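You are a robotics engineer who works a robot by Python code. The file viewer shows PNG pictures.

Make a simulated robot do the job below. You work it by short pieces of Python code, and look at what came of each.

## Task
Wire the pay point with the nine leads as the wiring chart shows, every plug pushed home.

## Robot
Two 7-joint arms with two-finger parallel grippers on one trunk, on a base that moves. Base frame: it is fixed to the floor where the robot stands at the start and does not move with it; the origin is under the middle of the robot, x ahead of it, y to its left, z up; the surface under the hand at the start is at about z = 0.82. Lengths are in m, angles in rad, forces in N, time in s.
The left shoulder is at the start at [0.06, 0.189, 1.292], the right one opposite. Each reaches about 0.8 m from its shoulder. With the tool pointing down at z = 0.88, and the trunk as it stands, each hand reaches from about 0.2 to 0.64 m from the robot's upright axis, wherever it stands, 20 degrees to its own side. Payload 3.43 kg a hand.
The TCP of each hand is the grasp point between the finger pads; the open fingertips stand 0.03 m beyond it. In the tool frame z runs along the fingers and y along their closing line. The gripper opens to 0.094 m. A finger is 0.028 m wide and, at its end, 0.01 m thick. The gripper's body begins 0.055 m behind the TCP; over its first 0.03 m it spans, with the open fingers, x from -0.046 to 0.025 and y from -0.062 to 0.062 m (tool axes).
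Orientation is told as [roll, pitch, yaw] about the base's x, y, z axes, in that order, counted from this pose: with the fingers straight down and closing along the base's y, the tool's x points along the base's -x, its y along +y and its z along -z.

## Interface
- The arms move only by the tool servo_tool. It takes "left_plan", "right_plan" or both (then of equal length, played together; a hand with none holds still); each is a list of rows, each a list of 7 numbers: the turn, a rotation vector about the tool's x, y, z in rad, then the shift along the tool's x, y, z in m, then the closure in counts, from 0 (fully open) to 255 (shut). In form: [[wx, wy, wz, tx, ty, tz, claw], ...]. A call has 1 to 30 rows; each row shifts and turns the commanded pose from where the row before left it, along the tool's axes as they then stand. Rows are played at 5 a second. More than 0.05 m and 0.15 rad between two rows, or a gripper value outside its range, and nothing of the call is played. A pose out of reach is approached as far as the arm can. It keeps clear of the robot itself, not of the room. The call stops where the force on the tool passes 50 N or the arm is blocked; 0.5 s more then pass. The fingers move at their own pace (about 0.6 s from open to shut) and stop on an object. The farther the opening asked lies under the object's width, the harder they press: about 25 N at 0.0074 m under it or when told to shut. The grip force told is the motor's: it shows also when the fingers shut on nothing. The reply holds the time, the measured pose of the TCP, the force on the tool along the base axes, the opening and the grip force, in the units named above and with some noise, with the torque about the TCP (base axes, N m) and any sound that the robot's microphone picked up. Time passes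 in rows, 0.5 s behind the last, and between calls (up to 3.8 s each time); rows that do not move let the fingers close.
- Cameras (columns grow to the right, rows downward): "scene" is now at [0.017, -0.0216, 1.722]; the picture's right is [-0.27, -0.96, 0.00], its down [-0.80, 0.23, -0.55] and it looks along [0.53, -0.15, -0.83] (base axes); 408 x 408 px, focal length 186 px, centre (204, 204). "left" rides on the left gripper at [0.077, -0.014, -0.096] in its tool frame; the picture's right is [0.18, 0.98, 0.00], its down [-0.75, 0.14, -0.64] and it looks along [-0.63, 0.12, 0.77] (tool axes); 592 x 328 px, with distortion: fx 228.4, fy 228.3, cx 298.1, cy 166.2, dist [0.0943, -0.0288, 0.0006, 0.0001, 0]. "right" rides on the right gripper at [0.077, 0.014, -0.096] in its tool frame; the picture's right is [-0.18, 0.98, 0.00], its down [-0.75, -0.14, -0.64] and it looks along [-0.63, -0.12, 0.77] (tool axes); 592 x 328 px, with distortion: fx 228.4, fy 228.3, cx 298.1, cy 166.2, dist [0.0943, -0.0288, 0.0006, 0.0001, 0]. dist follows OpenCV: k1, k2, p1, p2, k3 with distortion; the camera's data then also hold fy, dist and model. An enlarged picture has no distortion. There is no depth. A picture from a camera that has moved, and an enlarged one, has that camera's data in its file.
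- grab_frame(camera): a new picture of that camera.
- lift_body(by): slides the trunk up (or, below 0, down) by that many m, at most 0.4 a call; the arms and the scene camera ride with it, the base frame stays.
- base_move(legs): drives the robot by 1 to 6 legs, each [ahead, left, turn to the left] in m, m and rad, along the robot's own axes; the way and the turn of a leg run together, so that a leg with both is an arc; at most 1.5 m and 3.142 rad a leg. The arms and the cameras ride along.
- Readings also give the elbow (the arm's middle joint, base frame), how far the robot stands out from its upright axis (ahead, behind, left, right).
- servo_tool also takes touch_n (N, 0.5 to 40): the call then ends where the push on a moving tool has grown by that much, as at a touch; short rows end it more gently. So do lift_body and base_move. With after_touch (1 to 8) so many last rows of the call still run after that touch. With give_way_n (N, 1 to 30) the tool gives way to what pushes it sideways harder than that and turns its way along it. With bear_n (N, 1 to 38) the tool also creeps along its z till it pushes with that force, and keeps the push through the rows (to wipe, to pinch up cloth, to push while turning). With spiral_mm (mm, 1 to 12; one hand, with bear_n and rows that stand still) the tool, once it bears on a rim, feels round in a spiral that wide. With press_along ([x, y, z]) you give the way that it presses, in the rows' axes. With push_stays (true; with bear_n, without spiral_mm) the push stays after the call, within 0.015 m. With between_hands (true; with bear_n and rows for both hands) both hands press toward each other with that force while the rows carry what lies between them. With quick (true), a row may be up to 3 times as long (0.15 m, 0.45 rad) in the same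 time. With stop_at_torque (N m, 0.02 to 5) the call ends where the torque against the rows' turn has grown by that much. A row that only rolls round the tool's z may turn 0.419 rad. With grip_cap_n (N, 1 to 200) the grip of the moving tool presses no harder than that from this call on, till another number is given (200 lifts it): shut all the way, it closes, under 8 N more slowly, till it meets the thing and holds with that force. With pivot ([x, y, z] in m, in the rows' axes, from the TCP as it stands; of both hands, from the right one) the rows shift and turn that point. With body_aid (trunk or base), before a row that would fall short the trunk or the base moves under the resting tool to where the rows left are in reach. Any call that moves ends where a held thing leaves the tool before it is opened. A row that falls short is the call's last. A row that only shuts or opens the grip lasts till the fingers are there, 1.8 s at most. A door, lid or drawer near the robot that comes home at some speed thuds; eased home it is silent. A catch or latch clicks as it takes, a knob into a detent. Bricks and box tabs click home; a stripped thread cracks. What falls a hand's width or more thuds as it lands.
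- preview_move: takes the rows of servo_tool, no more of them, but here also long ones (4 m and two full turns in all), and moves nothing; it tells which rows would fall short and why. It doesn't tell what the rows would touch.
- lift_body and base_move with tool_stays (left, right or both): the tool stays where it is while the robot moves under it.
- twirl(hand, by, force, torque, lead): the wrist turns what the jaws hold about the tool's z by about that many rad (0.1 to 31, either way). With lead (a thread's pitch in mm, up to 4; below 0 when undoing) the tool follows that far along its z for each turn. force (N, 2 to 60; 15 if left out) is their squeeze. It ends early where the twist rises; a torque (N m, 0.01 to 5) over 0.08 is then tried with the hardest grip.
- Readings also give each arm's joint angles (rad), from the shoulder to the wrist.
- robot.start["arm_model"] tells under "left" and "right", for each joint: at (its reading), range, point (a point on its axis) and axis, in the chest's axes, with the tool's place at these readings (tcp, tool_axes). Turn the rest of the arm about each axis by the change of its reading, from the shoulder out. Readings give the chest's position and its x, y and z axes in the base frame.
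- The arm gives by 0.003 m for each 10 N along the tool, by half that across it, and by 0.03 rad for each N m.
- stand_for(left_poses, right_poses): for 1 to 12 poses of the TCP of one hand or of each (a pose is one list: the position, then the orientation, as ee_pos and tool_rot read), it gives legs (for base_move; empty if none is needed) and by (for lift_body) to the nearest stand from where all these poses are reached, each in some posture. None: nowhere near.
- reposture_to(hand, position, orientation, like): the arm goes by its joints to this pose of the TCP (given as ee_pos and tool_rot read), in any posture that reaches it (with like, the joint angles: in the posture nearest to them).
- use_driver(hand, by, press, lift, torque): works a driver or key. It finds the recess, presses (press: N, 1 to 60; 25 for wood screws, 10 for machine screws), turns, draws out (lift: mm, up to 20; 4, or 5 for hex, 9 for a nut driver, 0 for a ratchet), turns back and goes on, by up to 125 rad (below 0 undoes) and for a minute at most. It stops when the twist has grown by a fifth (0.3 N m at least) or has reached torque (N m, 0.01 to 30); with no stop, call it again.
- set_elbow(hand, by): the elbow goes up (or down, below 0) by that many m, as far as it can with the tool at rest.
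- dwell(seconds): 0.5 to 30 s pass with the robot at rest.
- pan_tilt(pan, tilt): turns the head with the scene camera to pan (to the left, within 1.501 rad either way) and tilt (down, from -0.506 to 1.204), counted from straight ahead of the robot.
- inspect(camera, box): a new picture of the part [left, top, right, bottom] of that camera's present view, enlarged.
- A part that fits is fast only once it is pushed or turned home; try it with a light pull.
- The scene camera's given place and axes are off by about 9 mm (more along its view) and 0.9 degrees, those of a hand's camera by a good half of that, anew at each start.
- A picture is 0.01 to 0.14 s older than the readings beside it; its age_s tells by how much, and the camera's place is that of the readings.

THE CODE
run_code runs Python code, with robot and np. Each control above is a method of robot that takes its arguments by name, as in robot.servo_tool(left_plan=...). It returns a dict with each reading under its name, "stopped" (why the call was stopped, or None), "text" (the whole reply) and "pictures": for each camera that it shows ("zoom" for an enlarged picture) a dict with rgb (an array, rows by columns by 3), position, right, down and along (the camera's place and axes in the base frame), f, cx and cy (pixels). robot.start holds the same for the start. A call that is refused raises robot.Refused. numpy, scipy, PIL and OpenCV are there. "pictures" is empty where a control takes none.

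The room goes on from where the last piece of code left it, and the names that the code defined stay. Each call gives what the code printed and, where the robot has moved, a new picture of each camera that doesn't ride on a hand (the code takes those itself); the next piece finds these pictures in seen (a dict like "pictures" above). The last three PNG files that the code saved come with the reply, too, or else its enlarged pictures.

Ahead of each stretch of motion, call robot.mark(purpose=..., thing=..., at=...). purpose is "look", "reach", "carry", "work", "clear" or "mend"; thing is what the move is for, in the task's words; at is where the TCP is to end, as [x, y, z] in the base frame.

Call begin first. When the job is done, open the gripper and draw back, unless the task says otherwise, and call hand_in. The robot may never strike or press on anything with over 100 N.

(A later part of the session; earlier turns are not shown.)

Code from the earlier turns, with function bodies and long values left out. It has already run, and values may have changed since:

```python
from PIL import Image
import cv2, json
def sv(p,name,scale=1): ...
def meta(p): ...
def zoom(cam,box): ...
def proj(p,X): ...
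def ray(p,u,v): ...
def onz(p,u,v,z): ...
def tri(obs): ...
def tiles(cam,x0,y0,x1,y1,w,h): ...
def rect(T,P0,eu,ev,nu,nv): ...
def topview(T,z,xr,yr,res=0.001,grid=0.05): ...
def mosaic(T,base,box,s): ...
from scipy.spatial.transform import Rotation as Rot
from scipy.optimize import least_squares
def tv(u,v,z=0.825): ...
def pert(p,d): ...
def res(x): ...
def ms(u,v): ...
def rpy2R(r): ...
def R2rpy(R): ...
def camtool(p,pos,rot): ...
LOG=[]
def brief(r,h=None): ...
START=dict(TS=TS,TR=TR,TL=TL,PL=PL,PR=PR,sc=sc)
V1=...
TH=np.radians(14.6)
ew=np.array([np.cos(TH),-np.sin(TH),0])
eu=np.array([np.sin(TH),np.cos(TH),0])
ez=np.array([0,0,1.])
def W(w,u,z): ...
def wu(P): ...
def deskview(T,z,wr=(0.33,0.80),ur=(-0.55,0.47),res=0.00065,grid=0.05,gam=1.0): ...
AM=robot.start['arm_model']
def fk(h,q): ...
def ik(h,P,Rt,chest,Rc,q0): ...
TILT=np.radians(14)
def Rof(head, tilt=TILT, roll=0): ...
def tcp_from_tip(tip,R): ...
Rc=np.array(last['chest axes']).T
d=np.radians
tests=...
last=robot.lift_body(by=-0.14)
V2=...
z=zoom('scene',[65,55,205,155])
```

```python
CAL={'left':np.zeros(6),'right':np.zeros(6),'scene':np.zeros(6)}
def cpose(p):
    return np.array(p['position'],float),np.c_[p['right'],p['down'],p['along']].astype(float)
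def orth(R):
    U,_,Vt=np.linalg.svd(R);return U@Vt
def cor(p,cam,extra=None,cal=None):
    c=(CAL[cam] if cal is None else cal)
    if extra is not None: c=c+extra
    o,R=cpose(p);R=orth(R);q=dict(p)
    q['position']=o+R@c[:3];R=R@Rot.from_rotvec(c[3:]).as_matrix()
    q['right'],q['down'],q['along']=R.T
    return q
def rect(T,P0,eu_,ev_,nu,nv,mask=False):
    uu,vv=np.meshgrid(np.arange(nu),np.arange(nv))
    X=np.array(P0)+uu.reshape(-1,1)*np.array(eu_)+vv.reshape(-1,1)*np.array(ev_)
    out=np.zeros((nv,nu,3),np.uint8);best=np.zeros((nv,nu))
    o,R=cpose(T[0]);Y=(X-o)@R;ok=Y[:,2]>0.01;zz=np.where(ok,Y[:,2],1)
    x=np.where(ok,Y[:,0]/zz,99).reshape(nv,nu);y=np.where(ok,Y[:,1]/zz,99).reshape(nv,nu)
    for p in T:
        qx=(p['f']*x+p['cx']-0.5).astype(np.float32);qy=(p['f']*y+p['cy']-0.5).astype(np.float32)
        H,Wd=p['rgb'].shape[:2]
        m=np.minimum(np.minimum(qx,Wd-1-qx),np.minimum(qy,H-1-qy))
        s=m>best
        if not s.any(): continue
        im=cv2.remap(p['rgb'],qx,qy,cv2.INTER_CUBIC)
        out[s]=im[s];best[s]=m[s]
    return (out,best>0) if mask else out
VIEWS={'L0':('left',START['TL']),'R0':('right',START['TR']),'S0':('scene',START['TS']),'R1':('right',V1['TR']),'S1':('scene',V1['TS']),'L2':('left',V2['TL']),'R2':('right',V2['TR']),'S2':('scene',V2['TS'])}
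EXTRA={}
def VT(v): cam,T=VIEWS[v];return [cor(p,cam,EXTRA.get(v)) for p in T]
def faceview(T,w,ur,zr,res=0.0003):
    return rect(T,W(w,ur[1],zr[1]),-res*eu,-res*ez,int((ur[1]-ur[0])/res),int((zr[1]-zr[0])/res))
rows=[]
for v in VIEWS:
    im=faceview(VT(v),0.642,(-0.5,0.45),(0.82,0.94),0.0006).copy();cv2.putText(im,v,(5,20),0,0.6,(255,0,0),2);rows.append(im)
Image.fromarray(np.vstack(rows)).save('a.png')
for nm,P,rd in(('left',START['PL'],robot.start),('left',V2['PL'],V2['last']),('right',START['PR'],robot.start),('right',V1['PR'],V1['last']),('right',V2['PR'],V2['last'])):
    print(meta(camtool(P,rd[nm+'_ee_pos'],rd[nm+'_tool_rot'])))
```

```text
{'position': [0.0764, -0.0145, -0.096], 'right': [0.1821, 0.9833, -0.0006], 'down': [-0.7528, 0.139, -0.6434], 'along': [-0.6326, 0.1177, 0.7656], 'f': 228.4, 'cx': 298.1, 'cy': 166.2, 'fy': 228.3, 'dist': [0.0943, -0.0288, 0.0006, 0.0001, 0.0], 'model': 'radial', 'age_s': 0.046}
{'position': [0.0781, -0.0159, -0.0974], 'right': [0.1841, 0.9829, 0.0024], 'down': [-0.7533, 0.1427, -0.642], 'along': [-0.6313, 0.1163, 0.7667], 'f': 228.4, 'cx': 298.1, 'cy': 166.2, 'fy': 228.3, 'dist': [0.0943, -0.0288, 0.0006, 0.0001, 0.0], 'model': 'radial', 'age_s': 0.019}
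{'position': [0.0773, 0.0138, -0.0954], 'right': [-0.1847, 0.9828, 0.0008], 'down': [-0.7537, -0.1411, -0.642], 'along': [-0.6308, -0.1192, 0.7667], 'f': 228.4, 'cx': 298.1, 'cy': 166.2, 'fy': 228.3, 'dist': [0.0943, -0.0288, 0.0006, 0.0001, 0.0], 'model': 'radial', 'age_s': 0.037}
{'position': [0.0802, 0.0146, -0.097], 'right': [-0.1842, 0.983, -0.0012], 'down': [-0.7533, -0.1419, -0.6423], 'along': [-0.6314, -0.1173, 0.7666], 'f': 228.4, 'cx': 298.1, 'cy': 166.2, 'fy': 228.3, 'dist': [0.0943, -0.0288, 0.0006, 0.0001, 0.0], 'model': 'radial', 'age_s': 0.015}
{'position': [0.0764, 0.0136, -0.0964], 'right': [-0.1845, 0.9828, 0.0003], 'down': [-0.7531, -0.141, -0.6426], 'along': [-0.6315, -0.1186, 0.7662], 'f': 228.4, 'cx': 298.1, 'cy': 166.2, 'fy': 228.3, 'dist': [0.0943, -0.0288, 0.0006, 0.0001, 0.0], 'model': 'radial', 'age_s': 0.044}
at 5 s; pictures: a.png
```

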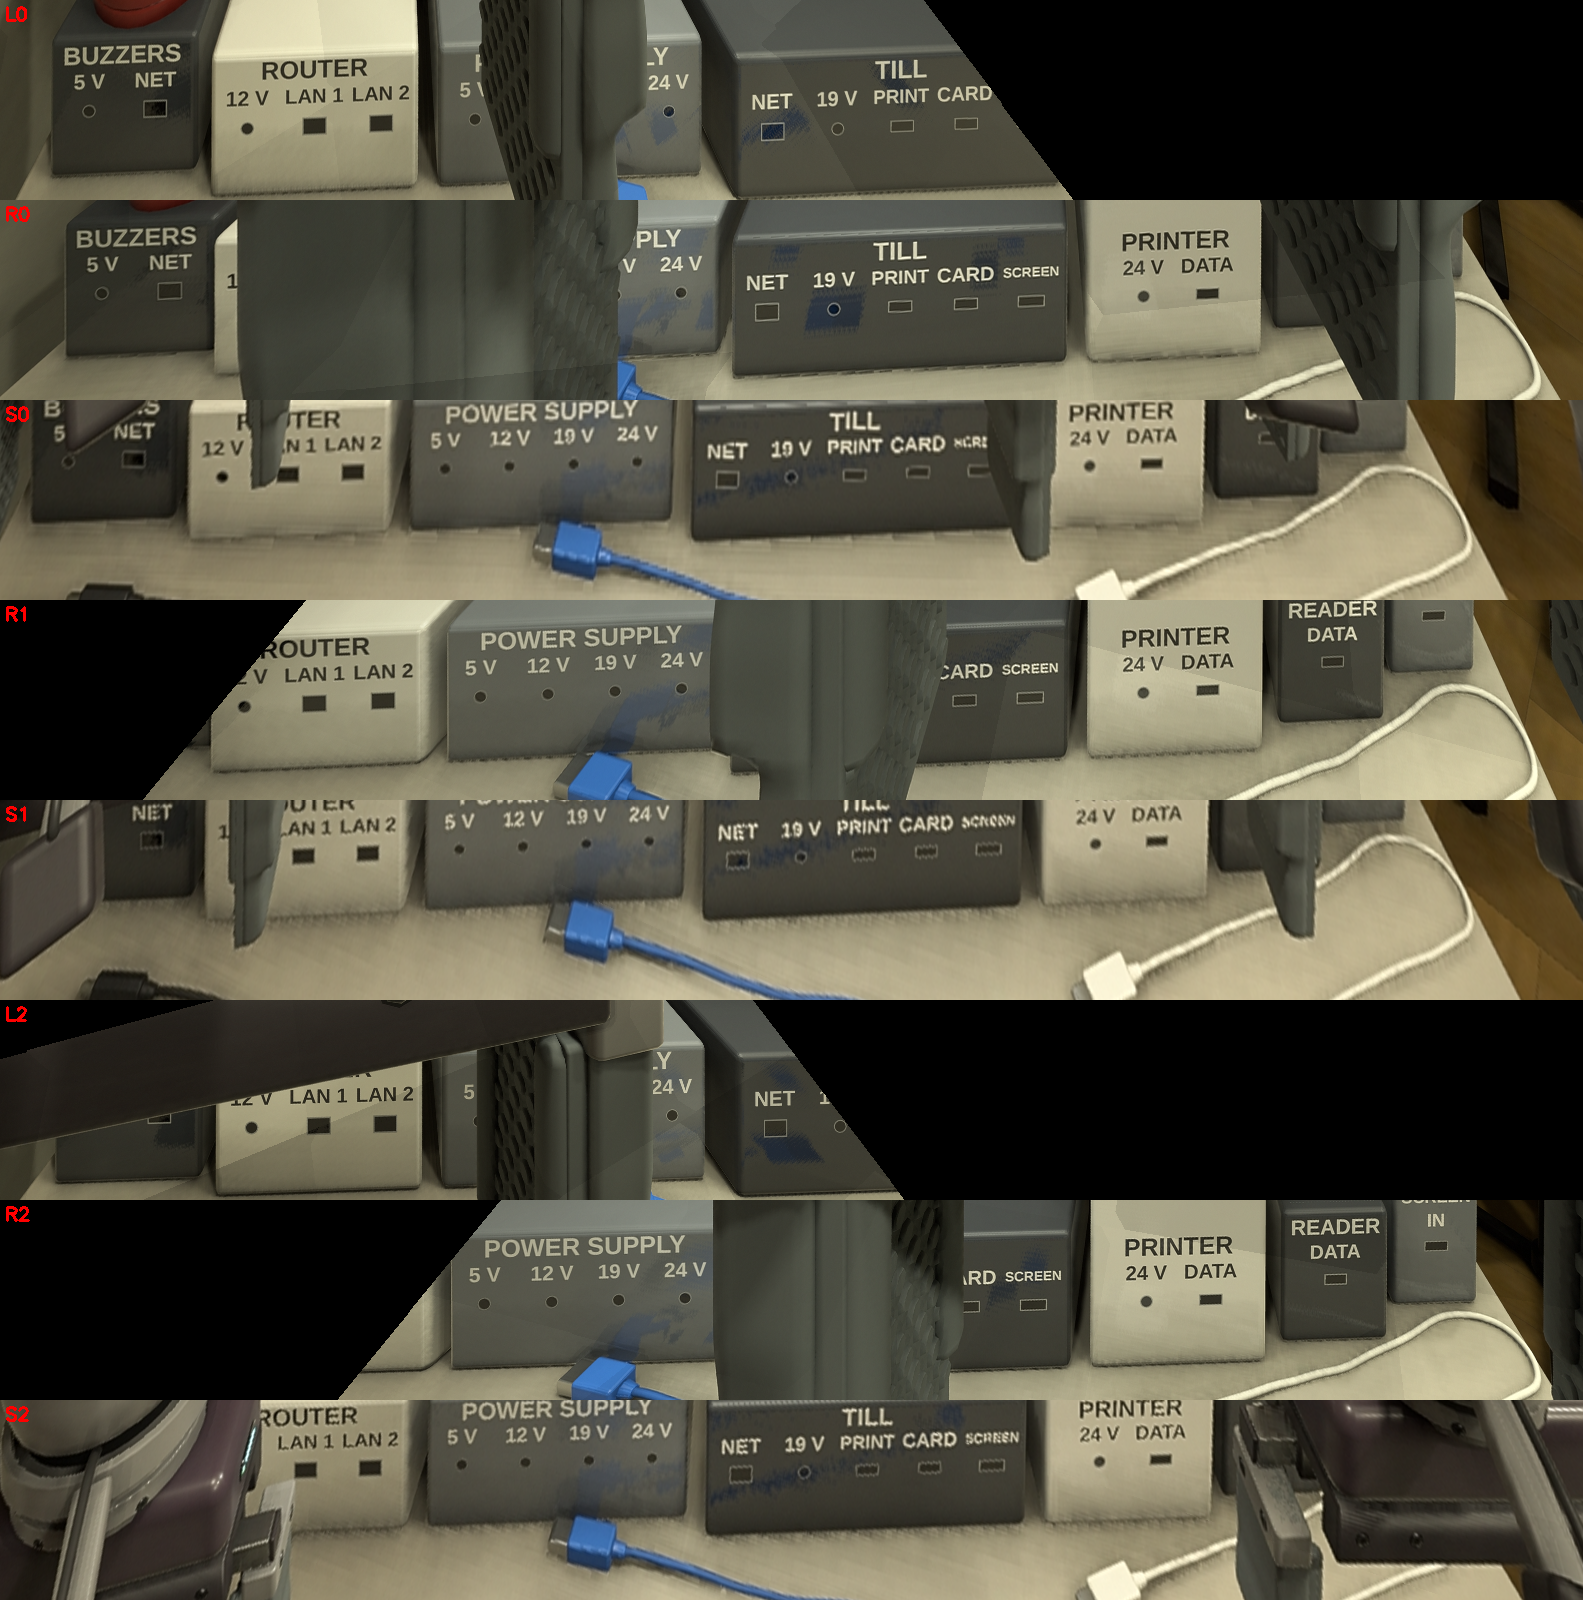

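```python
print(meta(V1['PR'])['position'],meta(V2['PR'])['position'],meta(START['PL'])['position'],meta(V2['PL'])['position'])
PT={'b5':'c','bnet':'n','r12':'c','lan1':'n','lan2':'n','s5':'c','s12':'c','s19':'c','s24':'c','tnet':'n','t19':'c','tprint':'u','tcard':'u','tscr':'h','p24':'c','pdata':'u','rdata':'u','scr':'h'}
SZ={'c':(0.0066,0.0066),'n':(0.0135,0.0098),'u':(0.0135,0.006),'h':(0.0155,0.006)}
man={'L0':dict(b5=(89,111),bnet=(155,108),r12=(247,128),lan1=(314,126),lan2=(380,123),s5=(474,119),s24=(669,111),tnet=(772,131),t19=(837,129),tprint=(902,126),tcard=(966,124)),
'R0':dict(b5=(102,293),bnet=(169,291),s24=(680,292),tnet=(767,312),t19=(833,309),tprint=(900,306),tcard=(965,303),tscr=(1031,301),p24=(1143,296),pdata=(1207,294)),
'S0':dict(bnet=(134,459),r12=(222,477),lan2=(352,472),s5=(445,468),s12=(509,466),s19=(573,464),s24=(637,462),tnet=(727,480),t19=(791,477),tprint=(854,475),tcard=(917,472),p24=(1089,466),pdata=(1151,463)),
'R1':dict(r12=(244,706),lan1=(314,703),lan2=(383,700),s5=(480,696),s12=(547,694),s19=(614,691),s24=(681,688),tcard=(964,700),tscr=(1030,697),p24=(1143,692),pdata=(1207,690),rdata=(1332,661),scr=(1433,615)),
'S1':dict(bnet=(152,839),lan1=(303,856),lan2=(368,853),s5=(459,849),s12=(522,846),s19=(586,843),s24=(649,841),tnet=(738,860),t19=(801,857),tprint=(863,854),tcard=(926,852),tscr=(988,849),p24=(1095,844),pdata=(1157,841)),
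'L2':dict(r12=(251,1127),lan1=(318,1125),lan2=(385,1123),s24=(672,1115),tnet=(775,1128),t19=(840,1126)),
'R2':dict(s5=(484,1303),s12=(551,1301),s19=(618,1300),s24=(685,1298),tscr=(1033,1305),p24=(1146,1301),pdata=(1210,1299),rdata=(1335,1279),scr=(1436,1246)),
'S2':dict(lan1=(305,1470),lan2=(370,1468),s5=(461,1464),s12=(525,1462),s19=(589,1460),s24=(652,1458),tnet=(741,1474),t19=(804,1472),tprint=(867,1470),tcard=(930,1468),tscr=(992,1466),p24=(1099,1461),pdata=(1160,1459))}
from scipy import ndimage as ndi
def shape_pts(t,res):
    a,b=SZ[t];a/=2*res;b/=2*res
    if t=='c':
        ang=np.linspace(0,2*np.pi,48,endpoint=False);n=np.c_[np.cos(ang),np.sin(ang)];return n*a,n
    P=[];N=[]
    for s_ in(-1,1):
        for k in np.linspace(-.8,.8,14): P.append([k*a,s_*b]);N.append([0,s_])
        for k in np.linspace(-.7,.7,10): P.append([s_*a,k*b]);N.append([s_,0])
    return np.array(P),np.array(N,float)
def fit_port(T,X,t,search=0.002,res=0.00012,half=0.014,sig=2.0):
    n=int(2*half/res)+1;c=(n-1)/2
    P0=X+eu*c*res+ez*c*res
    im,m=rect(T,P0,-res*eu,-res*ez,n,n,mask=True)
    g=np.log(im.astype(float)[...,:2].mean(2)+15)
    gx=ndi.gaussian_filter(g,sig,order=(0,1));gy=ndi.gaussian_filter(g,sig,order=(1,0))
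    P,N=shape_pts(t,res)
    def samp(p): 
        q=P*1+N*p[2]+[c+p[0],c+p[1]]
        return ndi.map_coordinates(gx,[q[:,1],q[:,0]],order=1)*N[:,0]+ndi.map_coordinates(gy,[q[:,1],q[:,0]],order=1)*N[:,1]
    def sc_(p):
        v=samp(p);return -np.mean(np.sign(v)*np.sqrt(np.abs(v)))
    s_=int(search/res);best=min(((sc_([i,j,k]),i,j,k) for i in range(-s_,s_+1,2) for j in range(-s_,s_+1,2) for k in(-3,-1,1)))
    from scipy.optimize import minimize
    x0=np.array(best[1:],float)
    o=minimize(sc_,x0,method='Nelder-Mead',options=dict(xatol=.03,fatol=1e-6,initial_simplex=np.vstack([x0,x0+np.eye(3)])))
    p=o.x;Xn=X-eu*p[0]*res-ez*p[1]*res
    vis=(255*(im/255.)**0.7).astype(np.uint8)
    for q in P+N*p[2]+[c+p[0],c+p[1]]: vis[int(round(np.clip(q[1],0,n-1))),int(round(np.clip(q[0],0,n-1)))]=(255,0,0)
    return Xn,-o.fun,p[2]*res,vis,float(np.mean(samp(p)>0))
OBS={}
def addobs(v,k,X,T=None):
    T=T or VT(v);o,R=cpose(T[0]);Y=R.T@(X-o);OBS[v,k]=Y[:2]/Y[2]
vis=[]
for i,v in enumerate(VIEWS):
    T=VT(v)
    for k,(px,py) in man[v].items():
        X=W(0.642,0.45-px*0.0006,0.94-(py-200*i)*0.0006)
        wq={'rdata':.66,'scr':.685}.get(k,.642);o=T[0]['position'];X=o+(X-o)*(wq-o@ew)/(0.642-o@ew)
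        Xn,s_,gr,im,fr=fit_port(T,X,PT[k],search=0.001);addobs(v,k,Xn,T);vis.append(cv2.resize(im[30:-30,30:-30],(130,130),interpolation=cv2.INTER_AREA))
while len(vis)%12: vis.append(vis[0]*0)
Image.fromarray(np.vstack([np.hstack(vis[i:i+12]) for i in range(0,len(vis),12)])).save('a.png')
from scipy.sparse import lil_matrix
PTS={}
def bundle(vsig=(0.0005,0.0008),verbose=True,extra_res=None):
    vs=[v for v in VIEWS if any(a==v for a,b in OBS)];ks=sorted({b for a,b in OBS});ks=[k for k in ks if sum(b==k for a,b in OBS)>=2]
    cams_=['left','right','scene']
    pose={v:(cpose(VIEWS[v][1][0])[0],orth(cpose(VIEWS[v][1][0])[1])) for v in vs}
    for k in ks:
        if k not in PTS:
            A=np.zeros((3,3));b=np.zeros(3)
            for v in vs:
                if (v,k) in OBS:
                    o,R=cpose(cor(VIEWS[v][1][0],VIEWS[v][0]));d_=R@np.r_[OBS[v,k],1];d_/=np.linalg.norm(d_);M=np.eye(3)-np.outer(d_,d_);A+=M;b+=M@o
            PTS[k]=np.linalg.solve(A,b)
    ob=[(vs.index(a),ks.index(b),o) for (a,b),o in OBS.items() if b in ks and a in vs]
    vi=np.array([o[0] for o in ob]);ki=np.array([o[1] for o in ob]);xy=np.array([o[2] for o in ob]);ci=np.array([cams_.index(VIEWS[v][0]) for v in vs])
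    O=np.array([pose[v][0] for v in vs]);RR=np.array([pose[v][1] for v in vs]);nv=len(vs)
    def un(x): return x[:18].reshape(3,6),x[18:18+6*nv].reshape(nv,6),x[18+6*nv:].reshape(-1,3)
    def f(x,raw=False):
        C,E,X=un(x);c=C[ci]+E
        o=O+np.einsum('nij,nj->ni',RR,c[:,:3]);R=RR@Rot.from_rotvec(c[:,3:]).as_matrix()
        Y=np.einsum('nji,nj->ni',R[vi],X[ki]-o[vi]);e=Y[:,:2]/Y[:,2:]-xy
        if raw: return e*Y[:,2:]
        sg=np.hypot(np.where(ci[vi]==2,0.0005,0.0003)*(1+0.5*(xy**2).sum(1)),0.00008/np.abs(Y[:,2]))
        e=e/sg[:,None];e=e/(1+(e/3)**2)**.25
        rs=[e.ravel(),(C/np.array([[.0035]*3+[.006]*3]*2+[[.006]*3+[.01]*3])).ravel(),(E/np.array([vsig[0]]*3+[vsig[1]]*3)).ravel()]
        if extra_res: rs.append(extra_res(dict(zip(cams_,C)),dict(zip(ks,X))))
        return np.concatenate(rs)
    x0=np.r_[np.concatenate([CAL[c] for c in cams_]),np.concatenate([EXTRA.get(v,np.zeros(6)) for v in vs]),np.concatenate([PTS[k] for k in ks])]
    s=least_squares(f,x0,x_scale=0.001,max_nfev=30);C,E,X=un(s.x)
    cov=np.linalg.inv(s.jac.T@s.jac);sd=np.sqrt(np.diag(cov));Cs,Es,Xs=un(sd)
    for c,a in zip(cams_,C): CAL[c]=a.copy()
    for v,a in zip(vs,E): EXTRA[v]=a.copy()
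    for k,a in zip(ks,X): PTS[k]=a.copy()
    e=f(s.x,True)
    if verbose:
        print('cost',round(s.cost,1),'n',len(ob),'rms mm',(1000*np.sqrt((e**2).mean())).round(3))
        for c,a,b in zip(cams_,C,Cs): print(c,(a*1000).round(2),'+-',(b*1000).round(1))
        for v,a in list(zip(vs,E))[-12:]: print(v,(a*1000).round(2))
        for (v_,k_,_),ee in zip(ob,e):
            if np.linalg.norm(ee)>0.0008: print('outlier',vs[v_],ks[k_],(ee*1000).round(2))
        for k in PT:
            if k in ks: print(k,(wu(PTS[k])*1000).round(1),(Xs[ks.index(k)]*1000).round(1))
    return s
s=bundle()
```

```text
[0.2452, -0.321, 1.3639] [0.2459, -0.3215, 1.2238] [0.4103, 0.1039, 1.2646] [0.4102, 0.1016, 1.1256]
cost 17.5 n 89 rms mm 0.054
left [ 1.11  4.45  2.99 -3.43 -2.03 -4.68] +- [2.4 2.5 2.5 3.8 3.9 3. ]
right [ 1.45 -0.4   4.82 -2.13 -5.39 -3.53] +- [2.  2.5 2.2 3.2 3.1 3. ]
scene [  8.15   4.1  -15.05  -6.9   16.42  -3.33] +- [3.4 4.  2.6 3.9 3.5 3.2]
L0 [-0.62 -0.16 -0.15  0.31 -0.65 -0.54]
R0 [ 0.25 -0.21  0.01  0.32  0.4   0.04]
S0 [ 0.05  0.04 -0.06 -0.09  0.1   0.02]
R1 [-0.22 -0.17  0.57  0.05 -0.95 -0.32]
S1 [ 0.01 -0.    0.06 -0.    0.06  0.11]
L2 [ 0.64  0.25  0.21 -0.37  0.61  0.45]
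R2 [-0.01  0.37 -0.48 -0.41  0.45  0.21]
S2 [-0.01 -0.   -0.1   0.05 -0.05 -0.15]
b5 [655.8 404.2 863.6] [3.4 3.1 3.5]
bnet [656.9 364.  863.9] [3.2 2.9 3.4]
r12 [648.4 303.8 864.5] [2.9 2.8 3.1]
lan1 [649.5 263.6 864.8] [2.8 2.8 3. ]
lan2 [650.5 223.5 865.1] [2.7 2.7 2.9]
s5 [652.3 166.5 865.4] [2.6 2.7 2.9]
s12 [653.5 126.7 865.5] [2.6 2.6 2.9]
s19 [654.6  86.6 865.8] [2.6 2.6 2.9]
s24 [655.8  46.7 866. ] [2.5 2.6 2.8]
tnet [647.5 -10.4 866.2] [2.5 2.5 2.8]
t19 [648.7 -50.2 866.4] [2.5 2.5 2.9]
tprint [649.9 -90.  866.5] [2.5 2.5 2.9]
tcard [ 651.1 -129.9  866.7] [2.6 2.5 2.9]
tscr [ 652.5 -169.6  866.5] [2.6 2.5 3. ]
p24 [ 654.8 -238.8  866.5] [2.7 2.5 3.1]
pdata [ 656.2 -278.7  866.5] [2.8 2.6 3.2]
rdata [ 668.7 -360.   866.7] [2.9 2.8 3.4]
scr [ 690.5 -435.8  867.6] [3.1 3.1 3.5]
at 5 s; pictures: a.png
```

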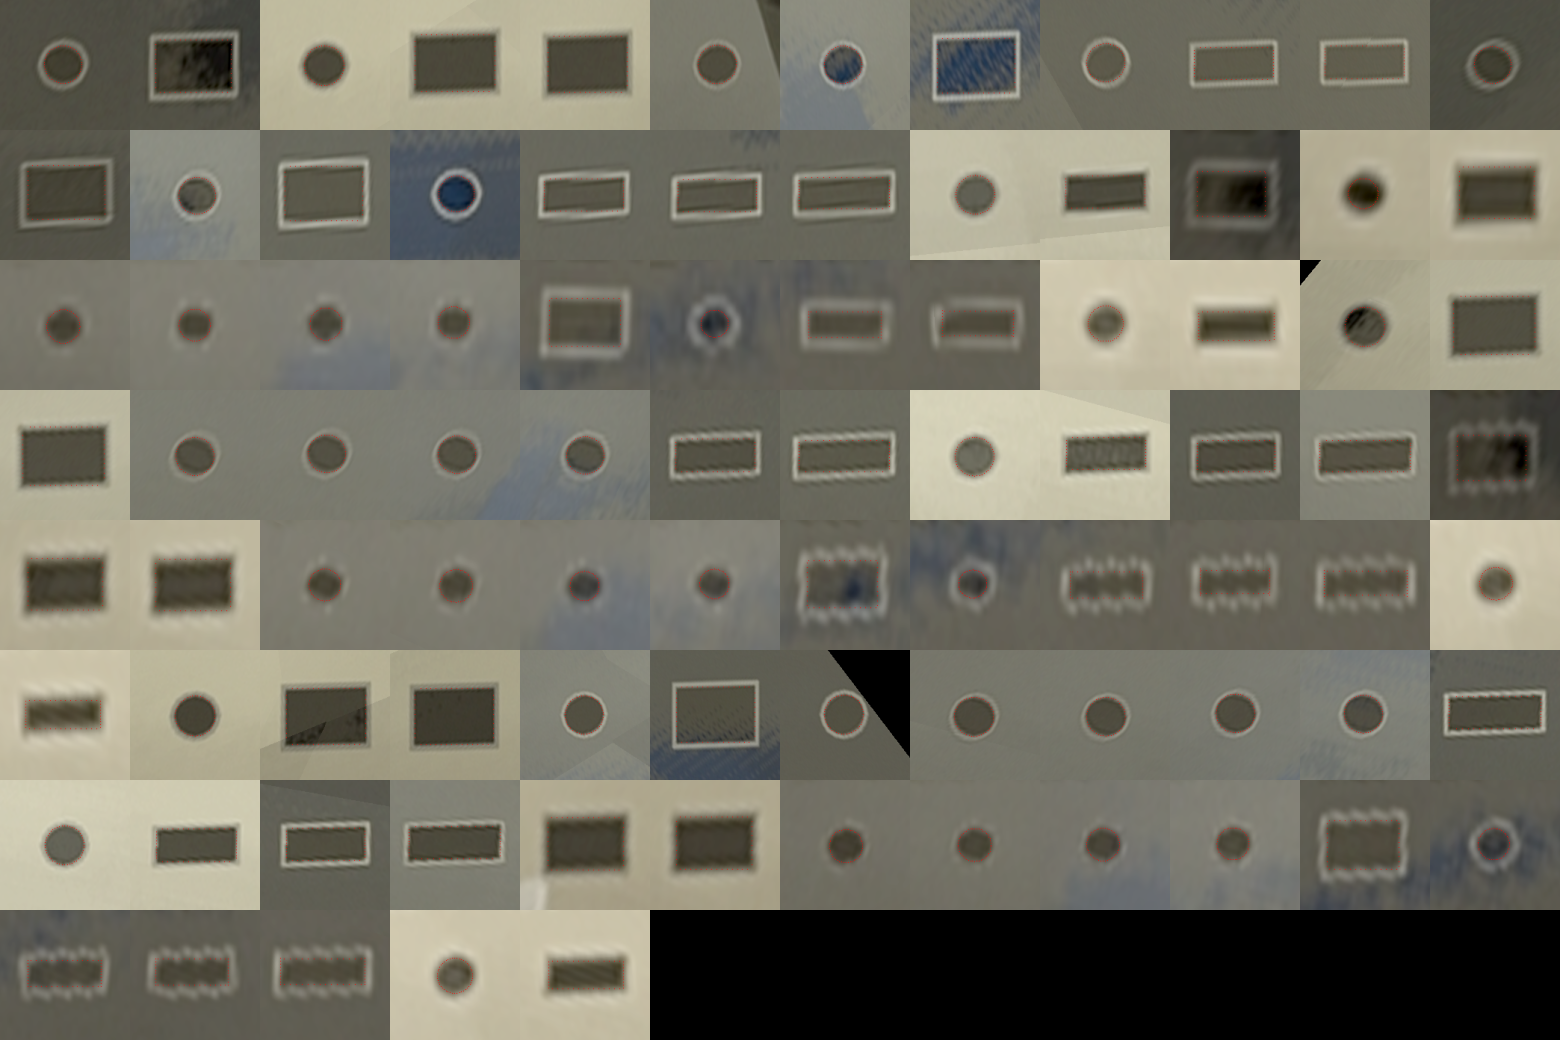

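```python
DEV=[['b5','bnet'],['r12','lan1','lan2'],['s5','s12','s19','s24'],['tnet','t19','tprint','tcard','tscr'],['p24','pdata']]
def cons(C,X):
    r=[];zs=np.array([X[k][2] for k in PT]);r+=list((zs-zs.mean())/0.0001)
    ds=np.array([X[a]-X[b] for dv in DEV for a,b in zip(dv[:-1],dv[1:])]);m=ds.mean(0)
    r+=list(((ds-m)/0.0001).ravel());r.append((np.linalg.norm(m)-0.04)/0.00003)
    return np.array(r)
s=bundle(vsig=(0.0007,0.001),extra_res=cons)
def set_frame():
    global TH,ew,eu
    m=np.mean([PTS[a]-PTS[b] for dv in DEV for a,b in zip(dv[:-1],dv[1:])],0);TH=np.arctan2(m[0],m[1])
    ew=np.array([np.cos(TH),-np.sin(TH),0]);eu=np.array([np.sin(TH),np.cos(TH),0]);print('TH',np.degrees(TH))
set_frame()
for k in PT: print(k,(wu(PTS[k])*1000).round(1))
for i in range(3): print(meta(robot.grab_frame(camera='left')['pictures']['left'])['position'])
ZT=PTS['s5'][2]-0.04
a=deskview(VT('L2'),ZT+0.006,(0.35,0.68),(0.0,0.45),0.0004,0.02);Image.fromarray(a).save('a.png')
a=deskview(VT('R2'),ZT+0.006,(0.35,0.72),(-0.5,0.15),0.0004,0.02);Image.fromarray(a).save('b.png')
a=np.vstack([faceview(VT('L0'),PTS['s5']@ew,(-0.1,0.45),(0.81,0.96),0.0004),faceview(VT('R0'),PTS['p24']@ew,(-0.45,0.1),(0.81,0.96),0.0004),faceview(VT('R2'),PTS['p24']@ew,(-0.45,0.1),(0.81,0.96),0.0004)]);Image.fromarray(a).save('c.png')
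```

```text
cost 16.5 n 89 rms mm 0.054
left [ 1.23  4.39  3.61 -3.54 -0.68 -3.8 ] +- [2.3 2.5 2.3 4.  3.1 3. ]
right [-0.02 -0.24  4.72 -1.02 -3.12 -3.18] +- [2.  2.5 2.2 3.4 2.5 2.9]
scene [  6.55   4.64 -16.52  -6.93  17.66  -3.01] +- [3.1 4.3 2.3 4.1 3.2 3.2]
L0 [-0.75 -0.19 -0.15  0.41 -0.54 -1.01]
R0 [ 0.34 -0.15 -0.3   0.21  0.5   0.14]
S0 [-0.04  0.03 -0.05 -0.05 -0.05  0.06]
R1 [-0.38 -0.1   0.65 -0.1  -1.03 -0.42]
S1 [ 0.04 -0.02  0.    0.05  0.12 -0.01]
L2 [ 0.8   0.37  0.29 -0.51  0.52  0.91]
R2 [ 0.04  0.24 -0.16 -0.13  0.45  0.19]
S2 [ 0.08  0.05 -0.18 -0.06  0.1  -0.08]
b5 [654.5 404.2 864.9] [2.6 2.8 2.5]
bnet [655.8 364.2 864.9] [2.5 2.8 2.5]
r12 [647.7 304.3 864.9] [2.4 2.7 2.5]
lan1 [649.  264.3 864.9] [2.4 2.7 2.5]
lan2 [650.3 224.3 864.9] [2.3 2.6 2.5]
s5 [652.2 167.4 864.9] [2.2 2.6 2.5]
s12 [653.5 127.4 864.9] [2.2 2.6 2.5]
s19 [654.8  87.4 864.9] [2.2 2.6 2.5]
s24 [656.1  47.5 864.9] [2.2 2.5 2.5]
tnet [647.9  -9.8 864.9] [2.2 2.5 2.5]
t19 [649.3 -49.7 864.9] [2.2 2.5 2.5]
tprint [650.5 -89.7 864.9] [2.2 2.5 2.5]
tcard [ 651.8 -129.6  864.9] [2.2 2.5 2.5]
tscr [ 653.1 -169.6  864.9] [2.3 2.4 2.5]
p24 [ 655.4 -239.   864.9] [2.3 2.5 2.5]
pdata [ 656.7 -279.   864.9] [2.4 2.4 2.5]
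rdata [ 669.4 -360.6  864.9] [2.5 2.5 2.5]
scr [ 692.  -436.9  864.9] [2.7 2.6 2.5]
TH 12.742795585509526
b5 [667.3 382.8 864.9]
bnet [667.3 342.8 864.9]
r12 [657.2 283.2 864.9]
lan1 [657.2 243.1 864.9]
lan2 [657.2 203.1 864.9]
s5 [657.3 146.2 864.9]
s12 [657.3 106.2 864.9]
s19 [657.3  66.2 864.9]
s24 [657.3  26.2 864.9]
tnet [647.3 -30.8 864.9]
t19 [647.3 -70.7 864.9]
tprint [ 647.3 -110.7  864.9]
tcard [ 647.3 -150.7  864.9]
tscr [ 647.3 -190.7  864.9]
p24 [ 647.3 -260.1  864.9]
pdata [ 647.3 -300.1  864.9]
rdata [ 657.4 -382.1  864.9]
scr [ 677.5 -459.1  864.9]
[0.4102, 0.1016, 1.1256]
[0.4102, 0.1016, 1.1256]
[0.4102, 0.1016, 1.1256]
at 5 s; pictures: a.png, b.png, c.png
```

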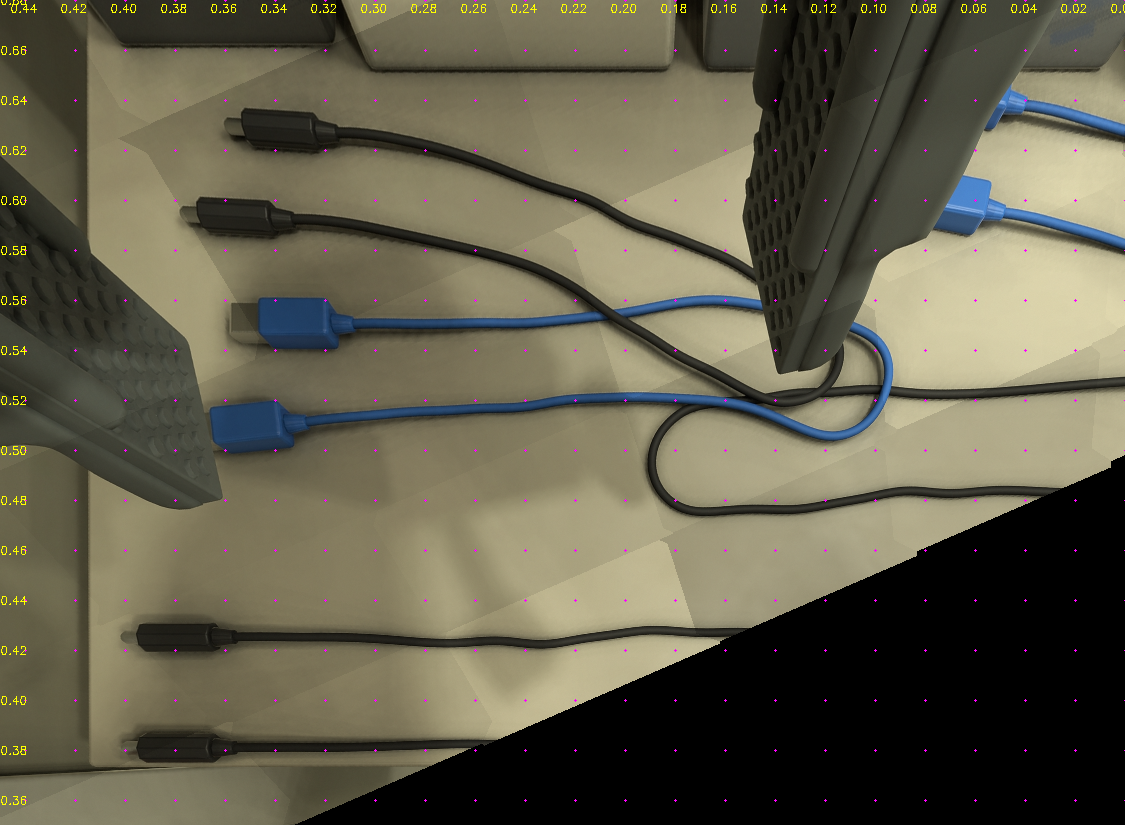

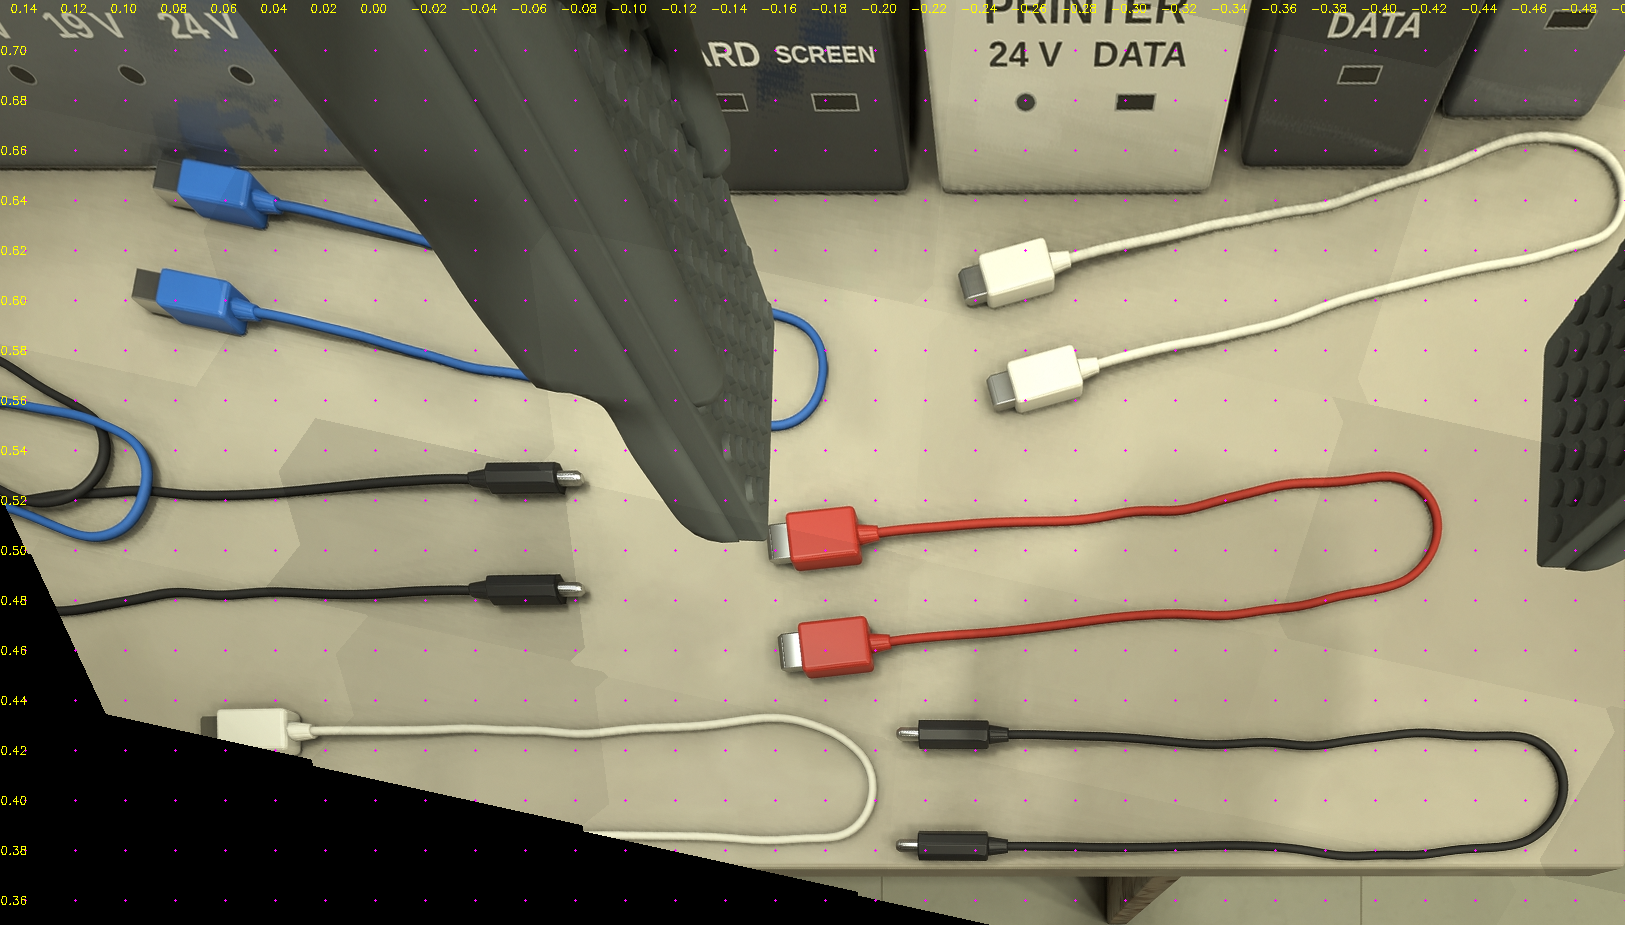

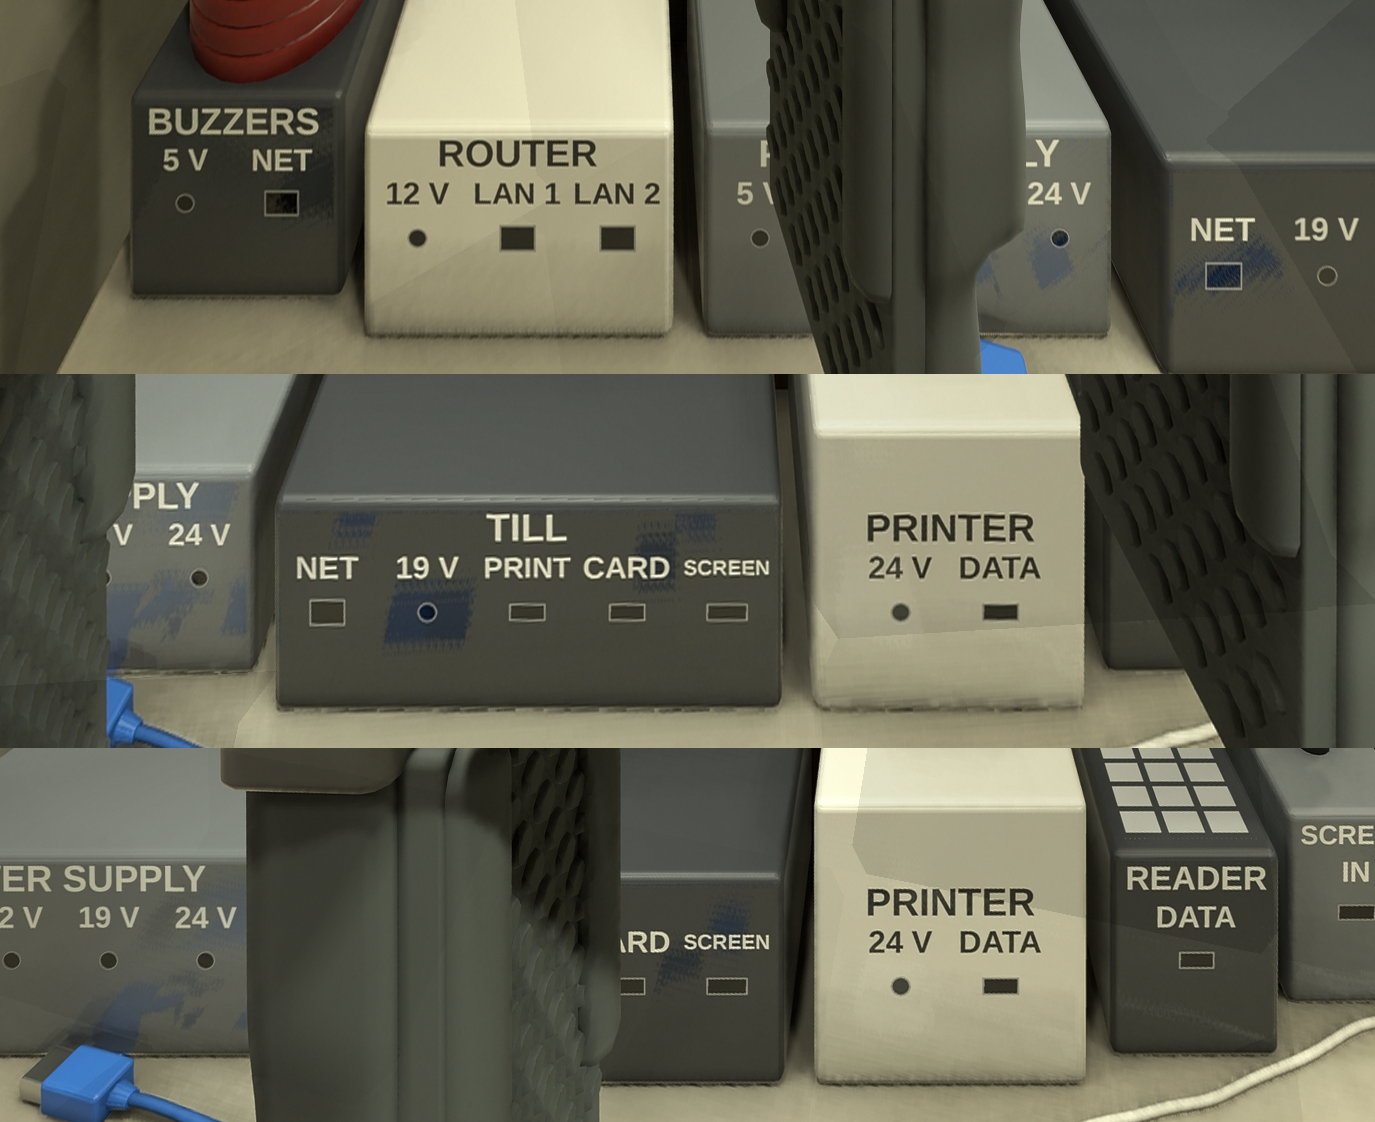

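```python
MOUNT={}
for h in('left','right'):
    sg=-1 if h=='left' else 1
    MOUNT[h]=(np.array([0.077,sg*0.014,-0.096]),orth(np.array([[-sg*0.1840,0.9829,0],[-0.7533,-sg*0.1410,-0.6424],[-0.6314,-sg*0.1182,0.7664]]).T))
def tool_from_cam(h,p):
    o,R=cpose(p);R=orth(R);Rt=R@MOUNT[h][1].T;return o-Rt@MOUNT[h][0],Rt
def meas(r,h): return np.array(r[h+'_ee_pos']),rpy2R(r[h+'_tool_rot'])
CMD={};GRIP={'left':0,'right':0}
for h,P in(('left',V2['PL']),('right',V2['PR'])):
    a,Ra=meas(last,h);b,Rb=tool_from_cam(h,P);CMD[h]=((a+b)/2,orth(Ra+Rb))
def cnt(g): return float(np.clip(255*(1-g/0.094),0,255))
def Rof(head,tilt=None,roll=0): return rpy2R([roll,-(TILT if tilt is None else tilt),head-TH])
def mkpath(h,wps,v=0.04,w=0.14,smooth=1.5,acc=2.0,n=None,vend=None):
    """wps: (pos,R,counts[,speed]) ; returns poses per row"""
    p0,Rs=CMD[h];P=[p0];Q=[Rot.from_matrix(Rs)];G=[GRIP[h]];Tm=[0]
    for wp in wps:
        q=Rot.from_matrix(wp[1]);vv=wp[3] if len(wp)>3 else v
        Tm.append(Tm[-1]+max(np.linalg.norm(wp[0]-P[-1])/vv,(Q[-1].inv()*q).magnitude()/w,1e-3));P.append(np.array(wp[0]));Q.append(q);G.append(G[-1] if wp[2] is None else wp[2])
    from scipy.spatial.transform import Slerp
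    dt=0.02;pad=smooth/2;tt=np.arange(-pad-smooth,Tm[-1]+pad+smooth+dt,dt);tc=np.clip(tt,0,Tm[-1])
    X=np.c_[[np.interp(tc,Tm,np.array(P)[:,i]) for i in range(3)]].T;qq=Slerp(Tm,Rot.concatenate(Q))(tc).as_quat()
    for i in range(1,len(qq)):
        if qq[i]@qq[i-1]<0: qq[i]*=-1
    k=max(1,int(smooth/dt));X=ndi.uniform_filter1d(X,k,axis=0,mode='nearest');qq=ndi.uniform_filter1d(qq,k,axis=0,mode='nearest')
    N=n or int(np.ceil(Tm[-1]+smooth-1e-6));ts=np.linspace(-pad,Tm[-1]+pad,N+1)[1:];out=[]
    for t in ts:
        i=int(round((t-tt[0])/dt));out.append((X[i],Rot.from_quat(qq[i]).as_matrix(),float(np.interp(np.clip(t,0,Tm[-1]),Tm,G))))
    out[-1]=(P[-1],Q[-1].as_matrix(),G[-1]);return out
def torows(h,poses):
    p,R=CMD[h];rows=[]
    for P,Q,g in poses:
        rows.append([*map(float,Rot.from_matrix(R.T@Q).as_rotvec()),*map(float,R.T@(P-p)),float(g)]);p,R=P,Q
    return rows
def show(r,h):
    p,R=meas(r,h);tip=p+0.03*R[:,2];F=np.array(r[h+'_ft_force']);e=p-CMD[h][0]
    print('t=%.1f %s stop=%s tip(wuz)=%s err=%s roterr=%s F(wuz)=%s M=%s gap=%.4f grip=%.1f q=%s'%(r['clock'],h,r['stopped'],(wu(tip)*1000).round(1),(wu(e)*1000).round(1),(Rot.from_matrix(R@CMD[h][1].T).as_rotvec()*1000).round(0),wu(F).round(1),wu(r[h+'_moment']).round(2),r[h+'_finger_gap'],r[h+'_grasp_force'],np.round(r[h+'_joint angles'],2)))
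    ex=[l_ for l_ in r['text'].split('\n') if not l_.startswith(('clock','left_','right_','trunk travel','robot x','stands out','chest','head pan'))]
    if ex: print('   >>',' | '.join(ex))
def play(plans,**kw):
    global last
    args={h+'_plan':torows(h,ps) for h,ps in plans.items()}
    r=robot.servo_tool(**args,**kw);last=r;LOG.append((plans,kw,{k:v for k,v in r.items() if k!='pictures'}))
    for h,ps in plans.items():
        CMD[h]=(ps[-1][0],ps[-1][1]);GRIP[h]=ps[-1][2];show(r,h)
        if r['stopped'] or any(k in kw for k in('give_way_n','bear_n')): CMD[h]=meas(r,h)
    return r
def preview(h,poses):
    r=robot.preview_move(**{h+'_plan':torows(h,poses)});print('preview:',r['text']);return r
def go(h,wps,**kw):
    mk={k:kw.pop(k) for k in('v','w','smooth','n') if k in kw};hold=kw.pop('hold',0)
    ps=mkpath(h,wps,**mk);ps+= [ps[-1]]*hold;return play({h:ps},**kw)
def mark(p,t,at): robot.mark(purpose=p,thing=t,at=[float(x) for x in at])
R=Rof(d(78));tip=W(0.599,0.066,ZT+0.006);pg=tcp_from_tip(tip,R);ph=pg-0.045*R[:,2]
ps=mkpath('left',[(ph,R,cnt(0.028))]);print(len(ps));preview('left',ps)
mark('reach','blue lead, near plug',ph)
r=play({'left':ps});print(r['pictures'].keys())
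def snap(name,h,box=None):
    box=box or (0,0,592,215)
    VIEWS[name]=(h,tiles(h,*box,100,55));RD[name]=last;FULL[name]=robot.grab_frame(camera=h)['pictures'][h];return VIEWS[name][1]
RD={};FULL={}
snap('L3','left')
def camview(v,box=(100,0,500,215),s=4,gam=0.75):
    T=VIEWS[v][1];im=mosaic(T,FULL[v],box,s);return np.ascontiguousarray(np.rot90((255*(im/255.)**gam).astype(np.uint8),2))
Image.fromarray(camview('L3')).save('a.png')
```

```text
10
preview: every row is in reach
t=8.7 left stop=None tip(wuz)=[594.8  57.8 873.8] err=[-2.   2.4 -0.8] roterr=[ 0. -3.  2.] F(wuz)=[-0.3  0.6 -0.1] M=[ 0.01 -0.01 -0.01] gap=0.0276 grip=0.0 q=[-0.34  0.87  0.27  1.32 -0.36  0.75  2.01]
   >> left joints allow a turn about the tool's z of: [4.887, -0.873]
dict_keys([])
at 9 s; pictures: scene, a.png
```

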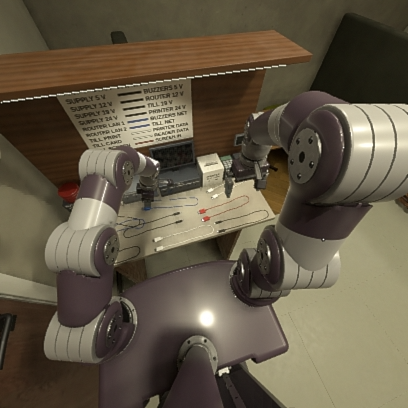

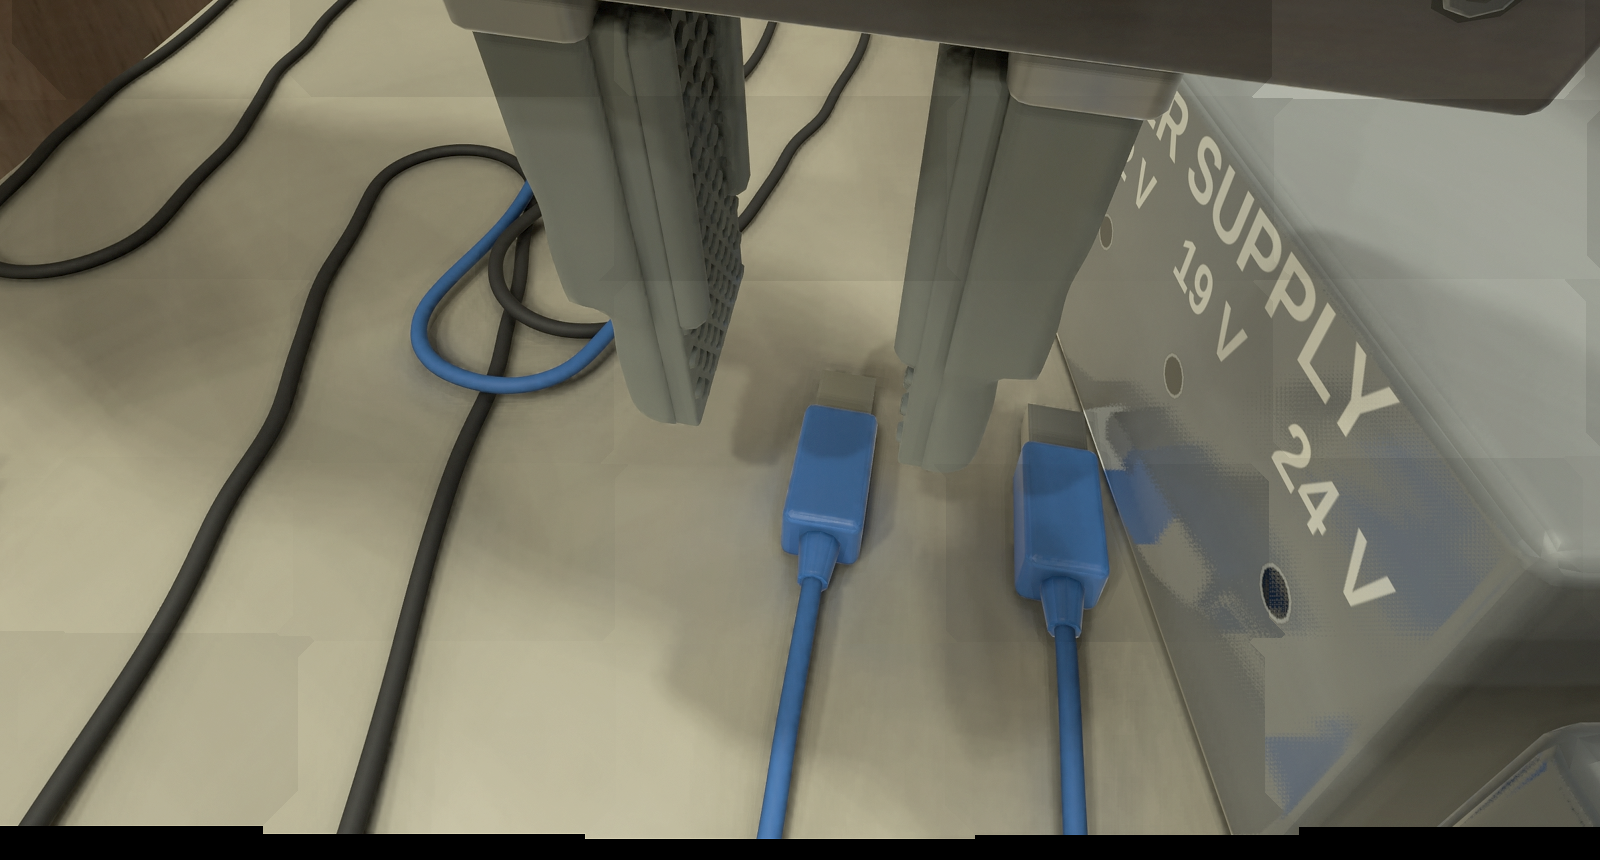

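```python
z=zoom('left',[245,85,355,146]);Z3=z
im=cv2.resize((255*(z['rgb']/255.)**0.7).astype(np.uint8),None,fx=2.6,fy=2.6,interpolation=cv2.INTER_CUBIC);Image.fromarray(im).save('a.png')
T=VT('L3');vis=[]
for k in('s12','s19','s24'):
    Xn,s_,gr,im,fr=fit_port(T,PTS[k],PT[k],search=0.006);vis.append(im);print(k,(wu(Xn-PTS[k])*1000).round(2),s_,gr,fr);addobs('L3',k,Xn,T)
Image.fromarray(np.hstack(vis)).save('b.png')
print((wu(tool_from_cam('left',FULL['L3'])[0]-CMD['left'][0])*1000).round(1))
```

```text
s12 [ 0.   -4.28  1.91] 0.21532443998976855 -0.00020439614849257823 0.8541666666666666
s19 [-0.   -3.19  1.91] 0.29077637585822885 -0.00015865904700429514 1.0
s24 [ 0.   -2.15  1.96] 0.4329020486535829 -0.0001757577417279994 1.0
[-0.5  3.1 -0.6]
at 9 s; pictures: a.png, b.png
```

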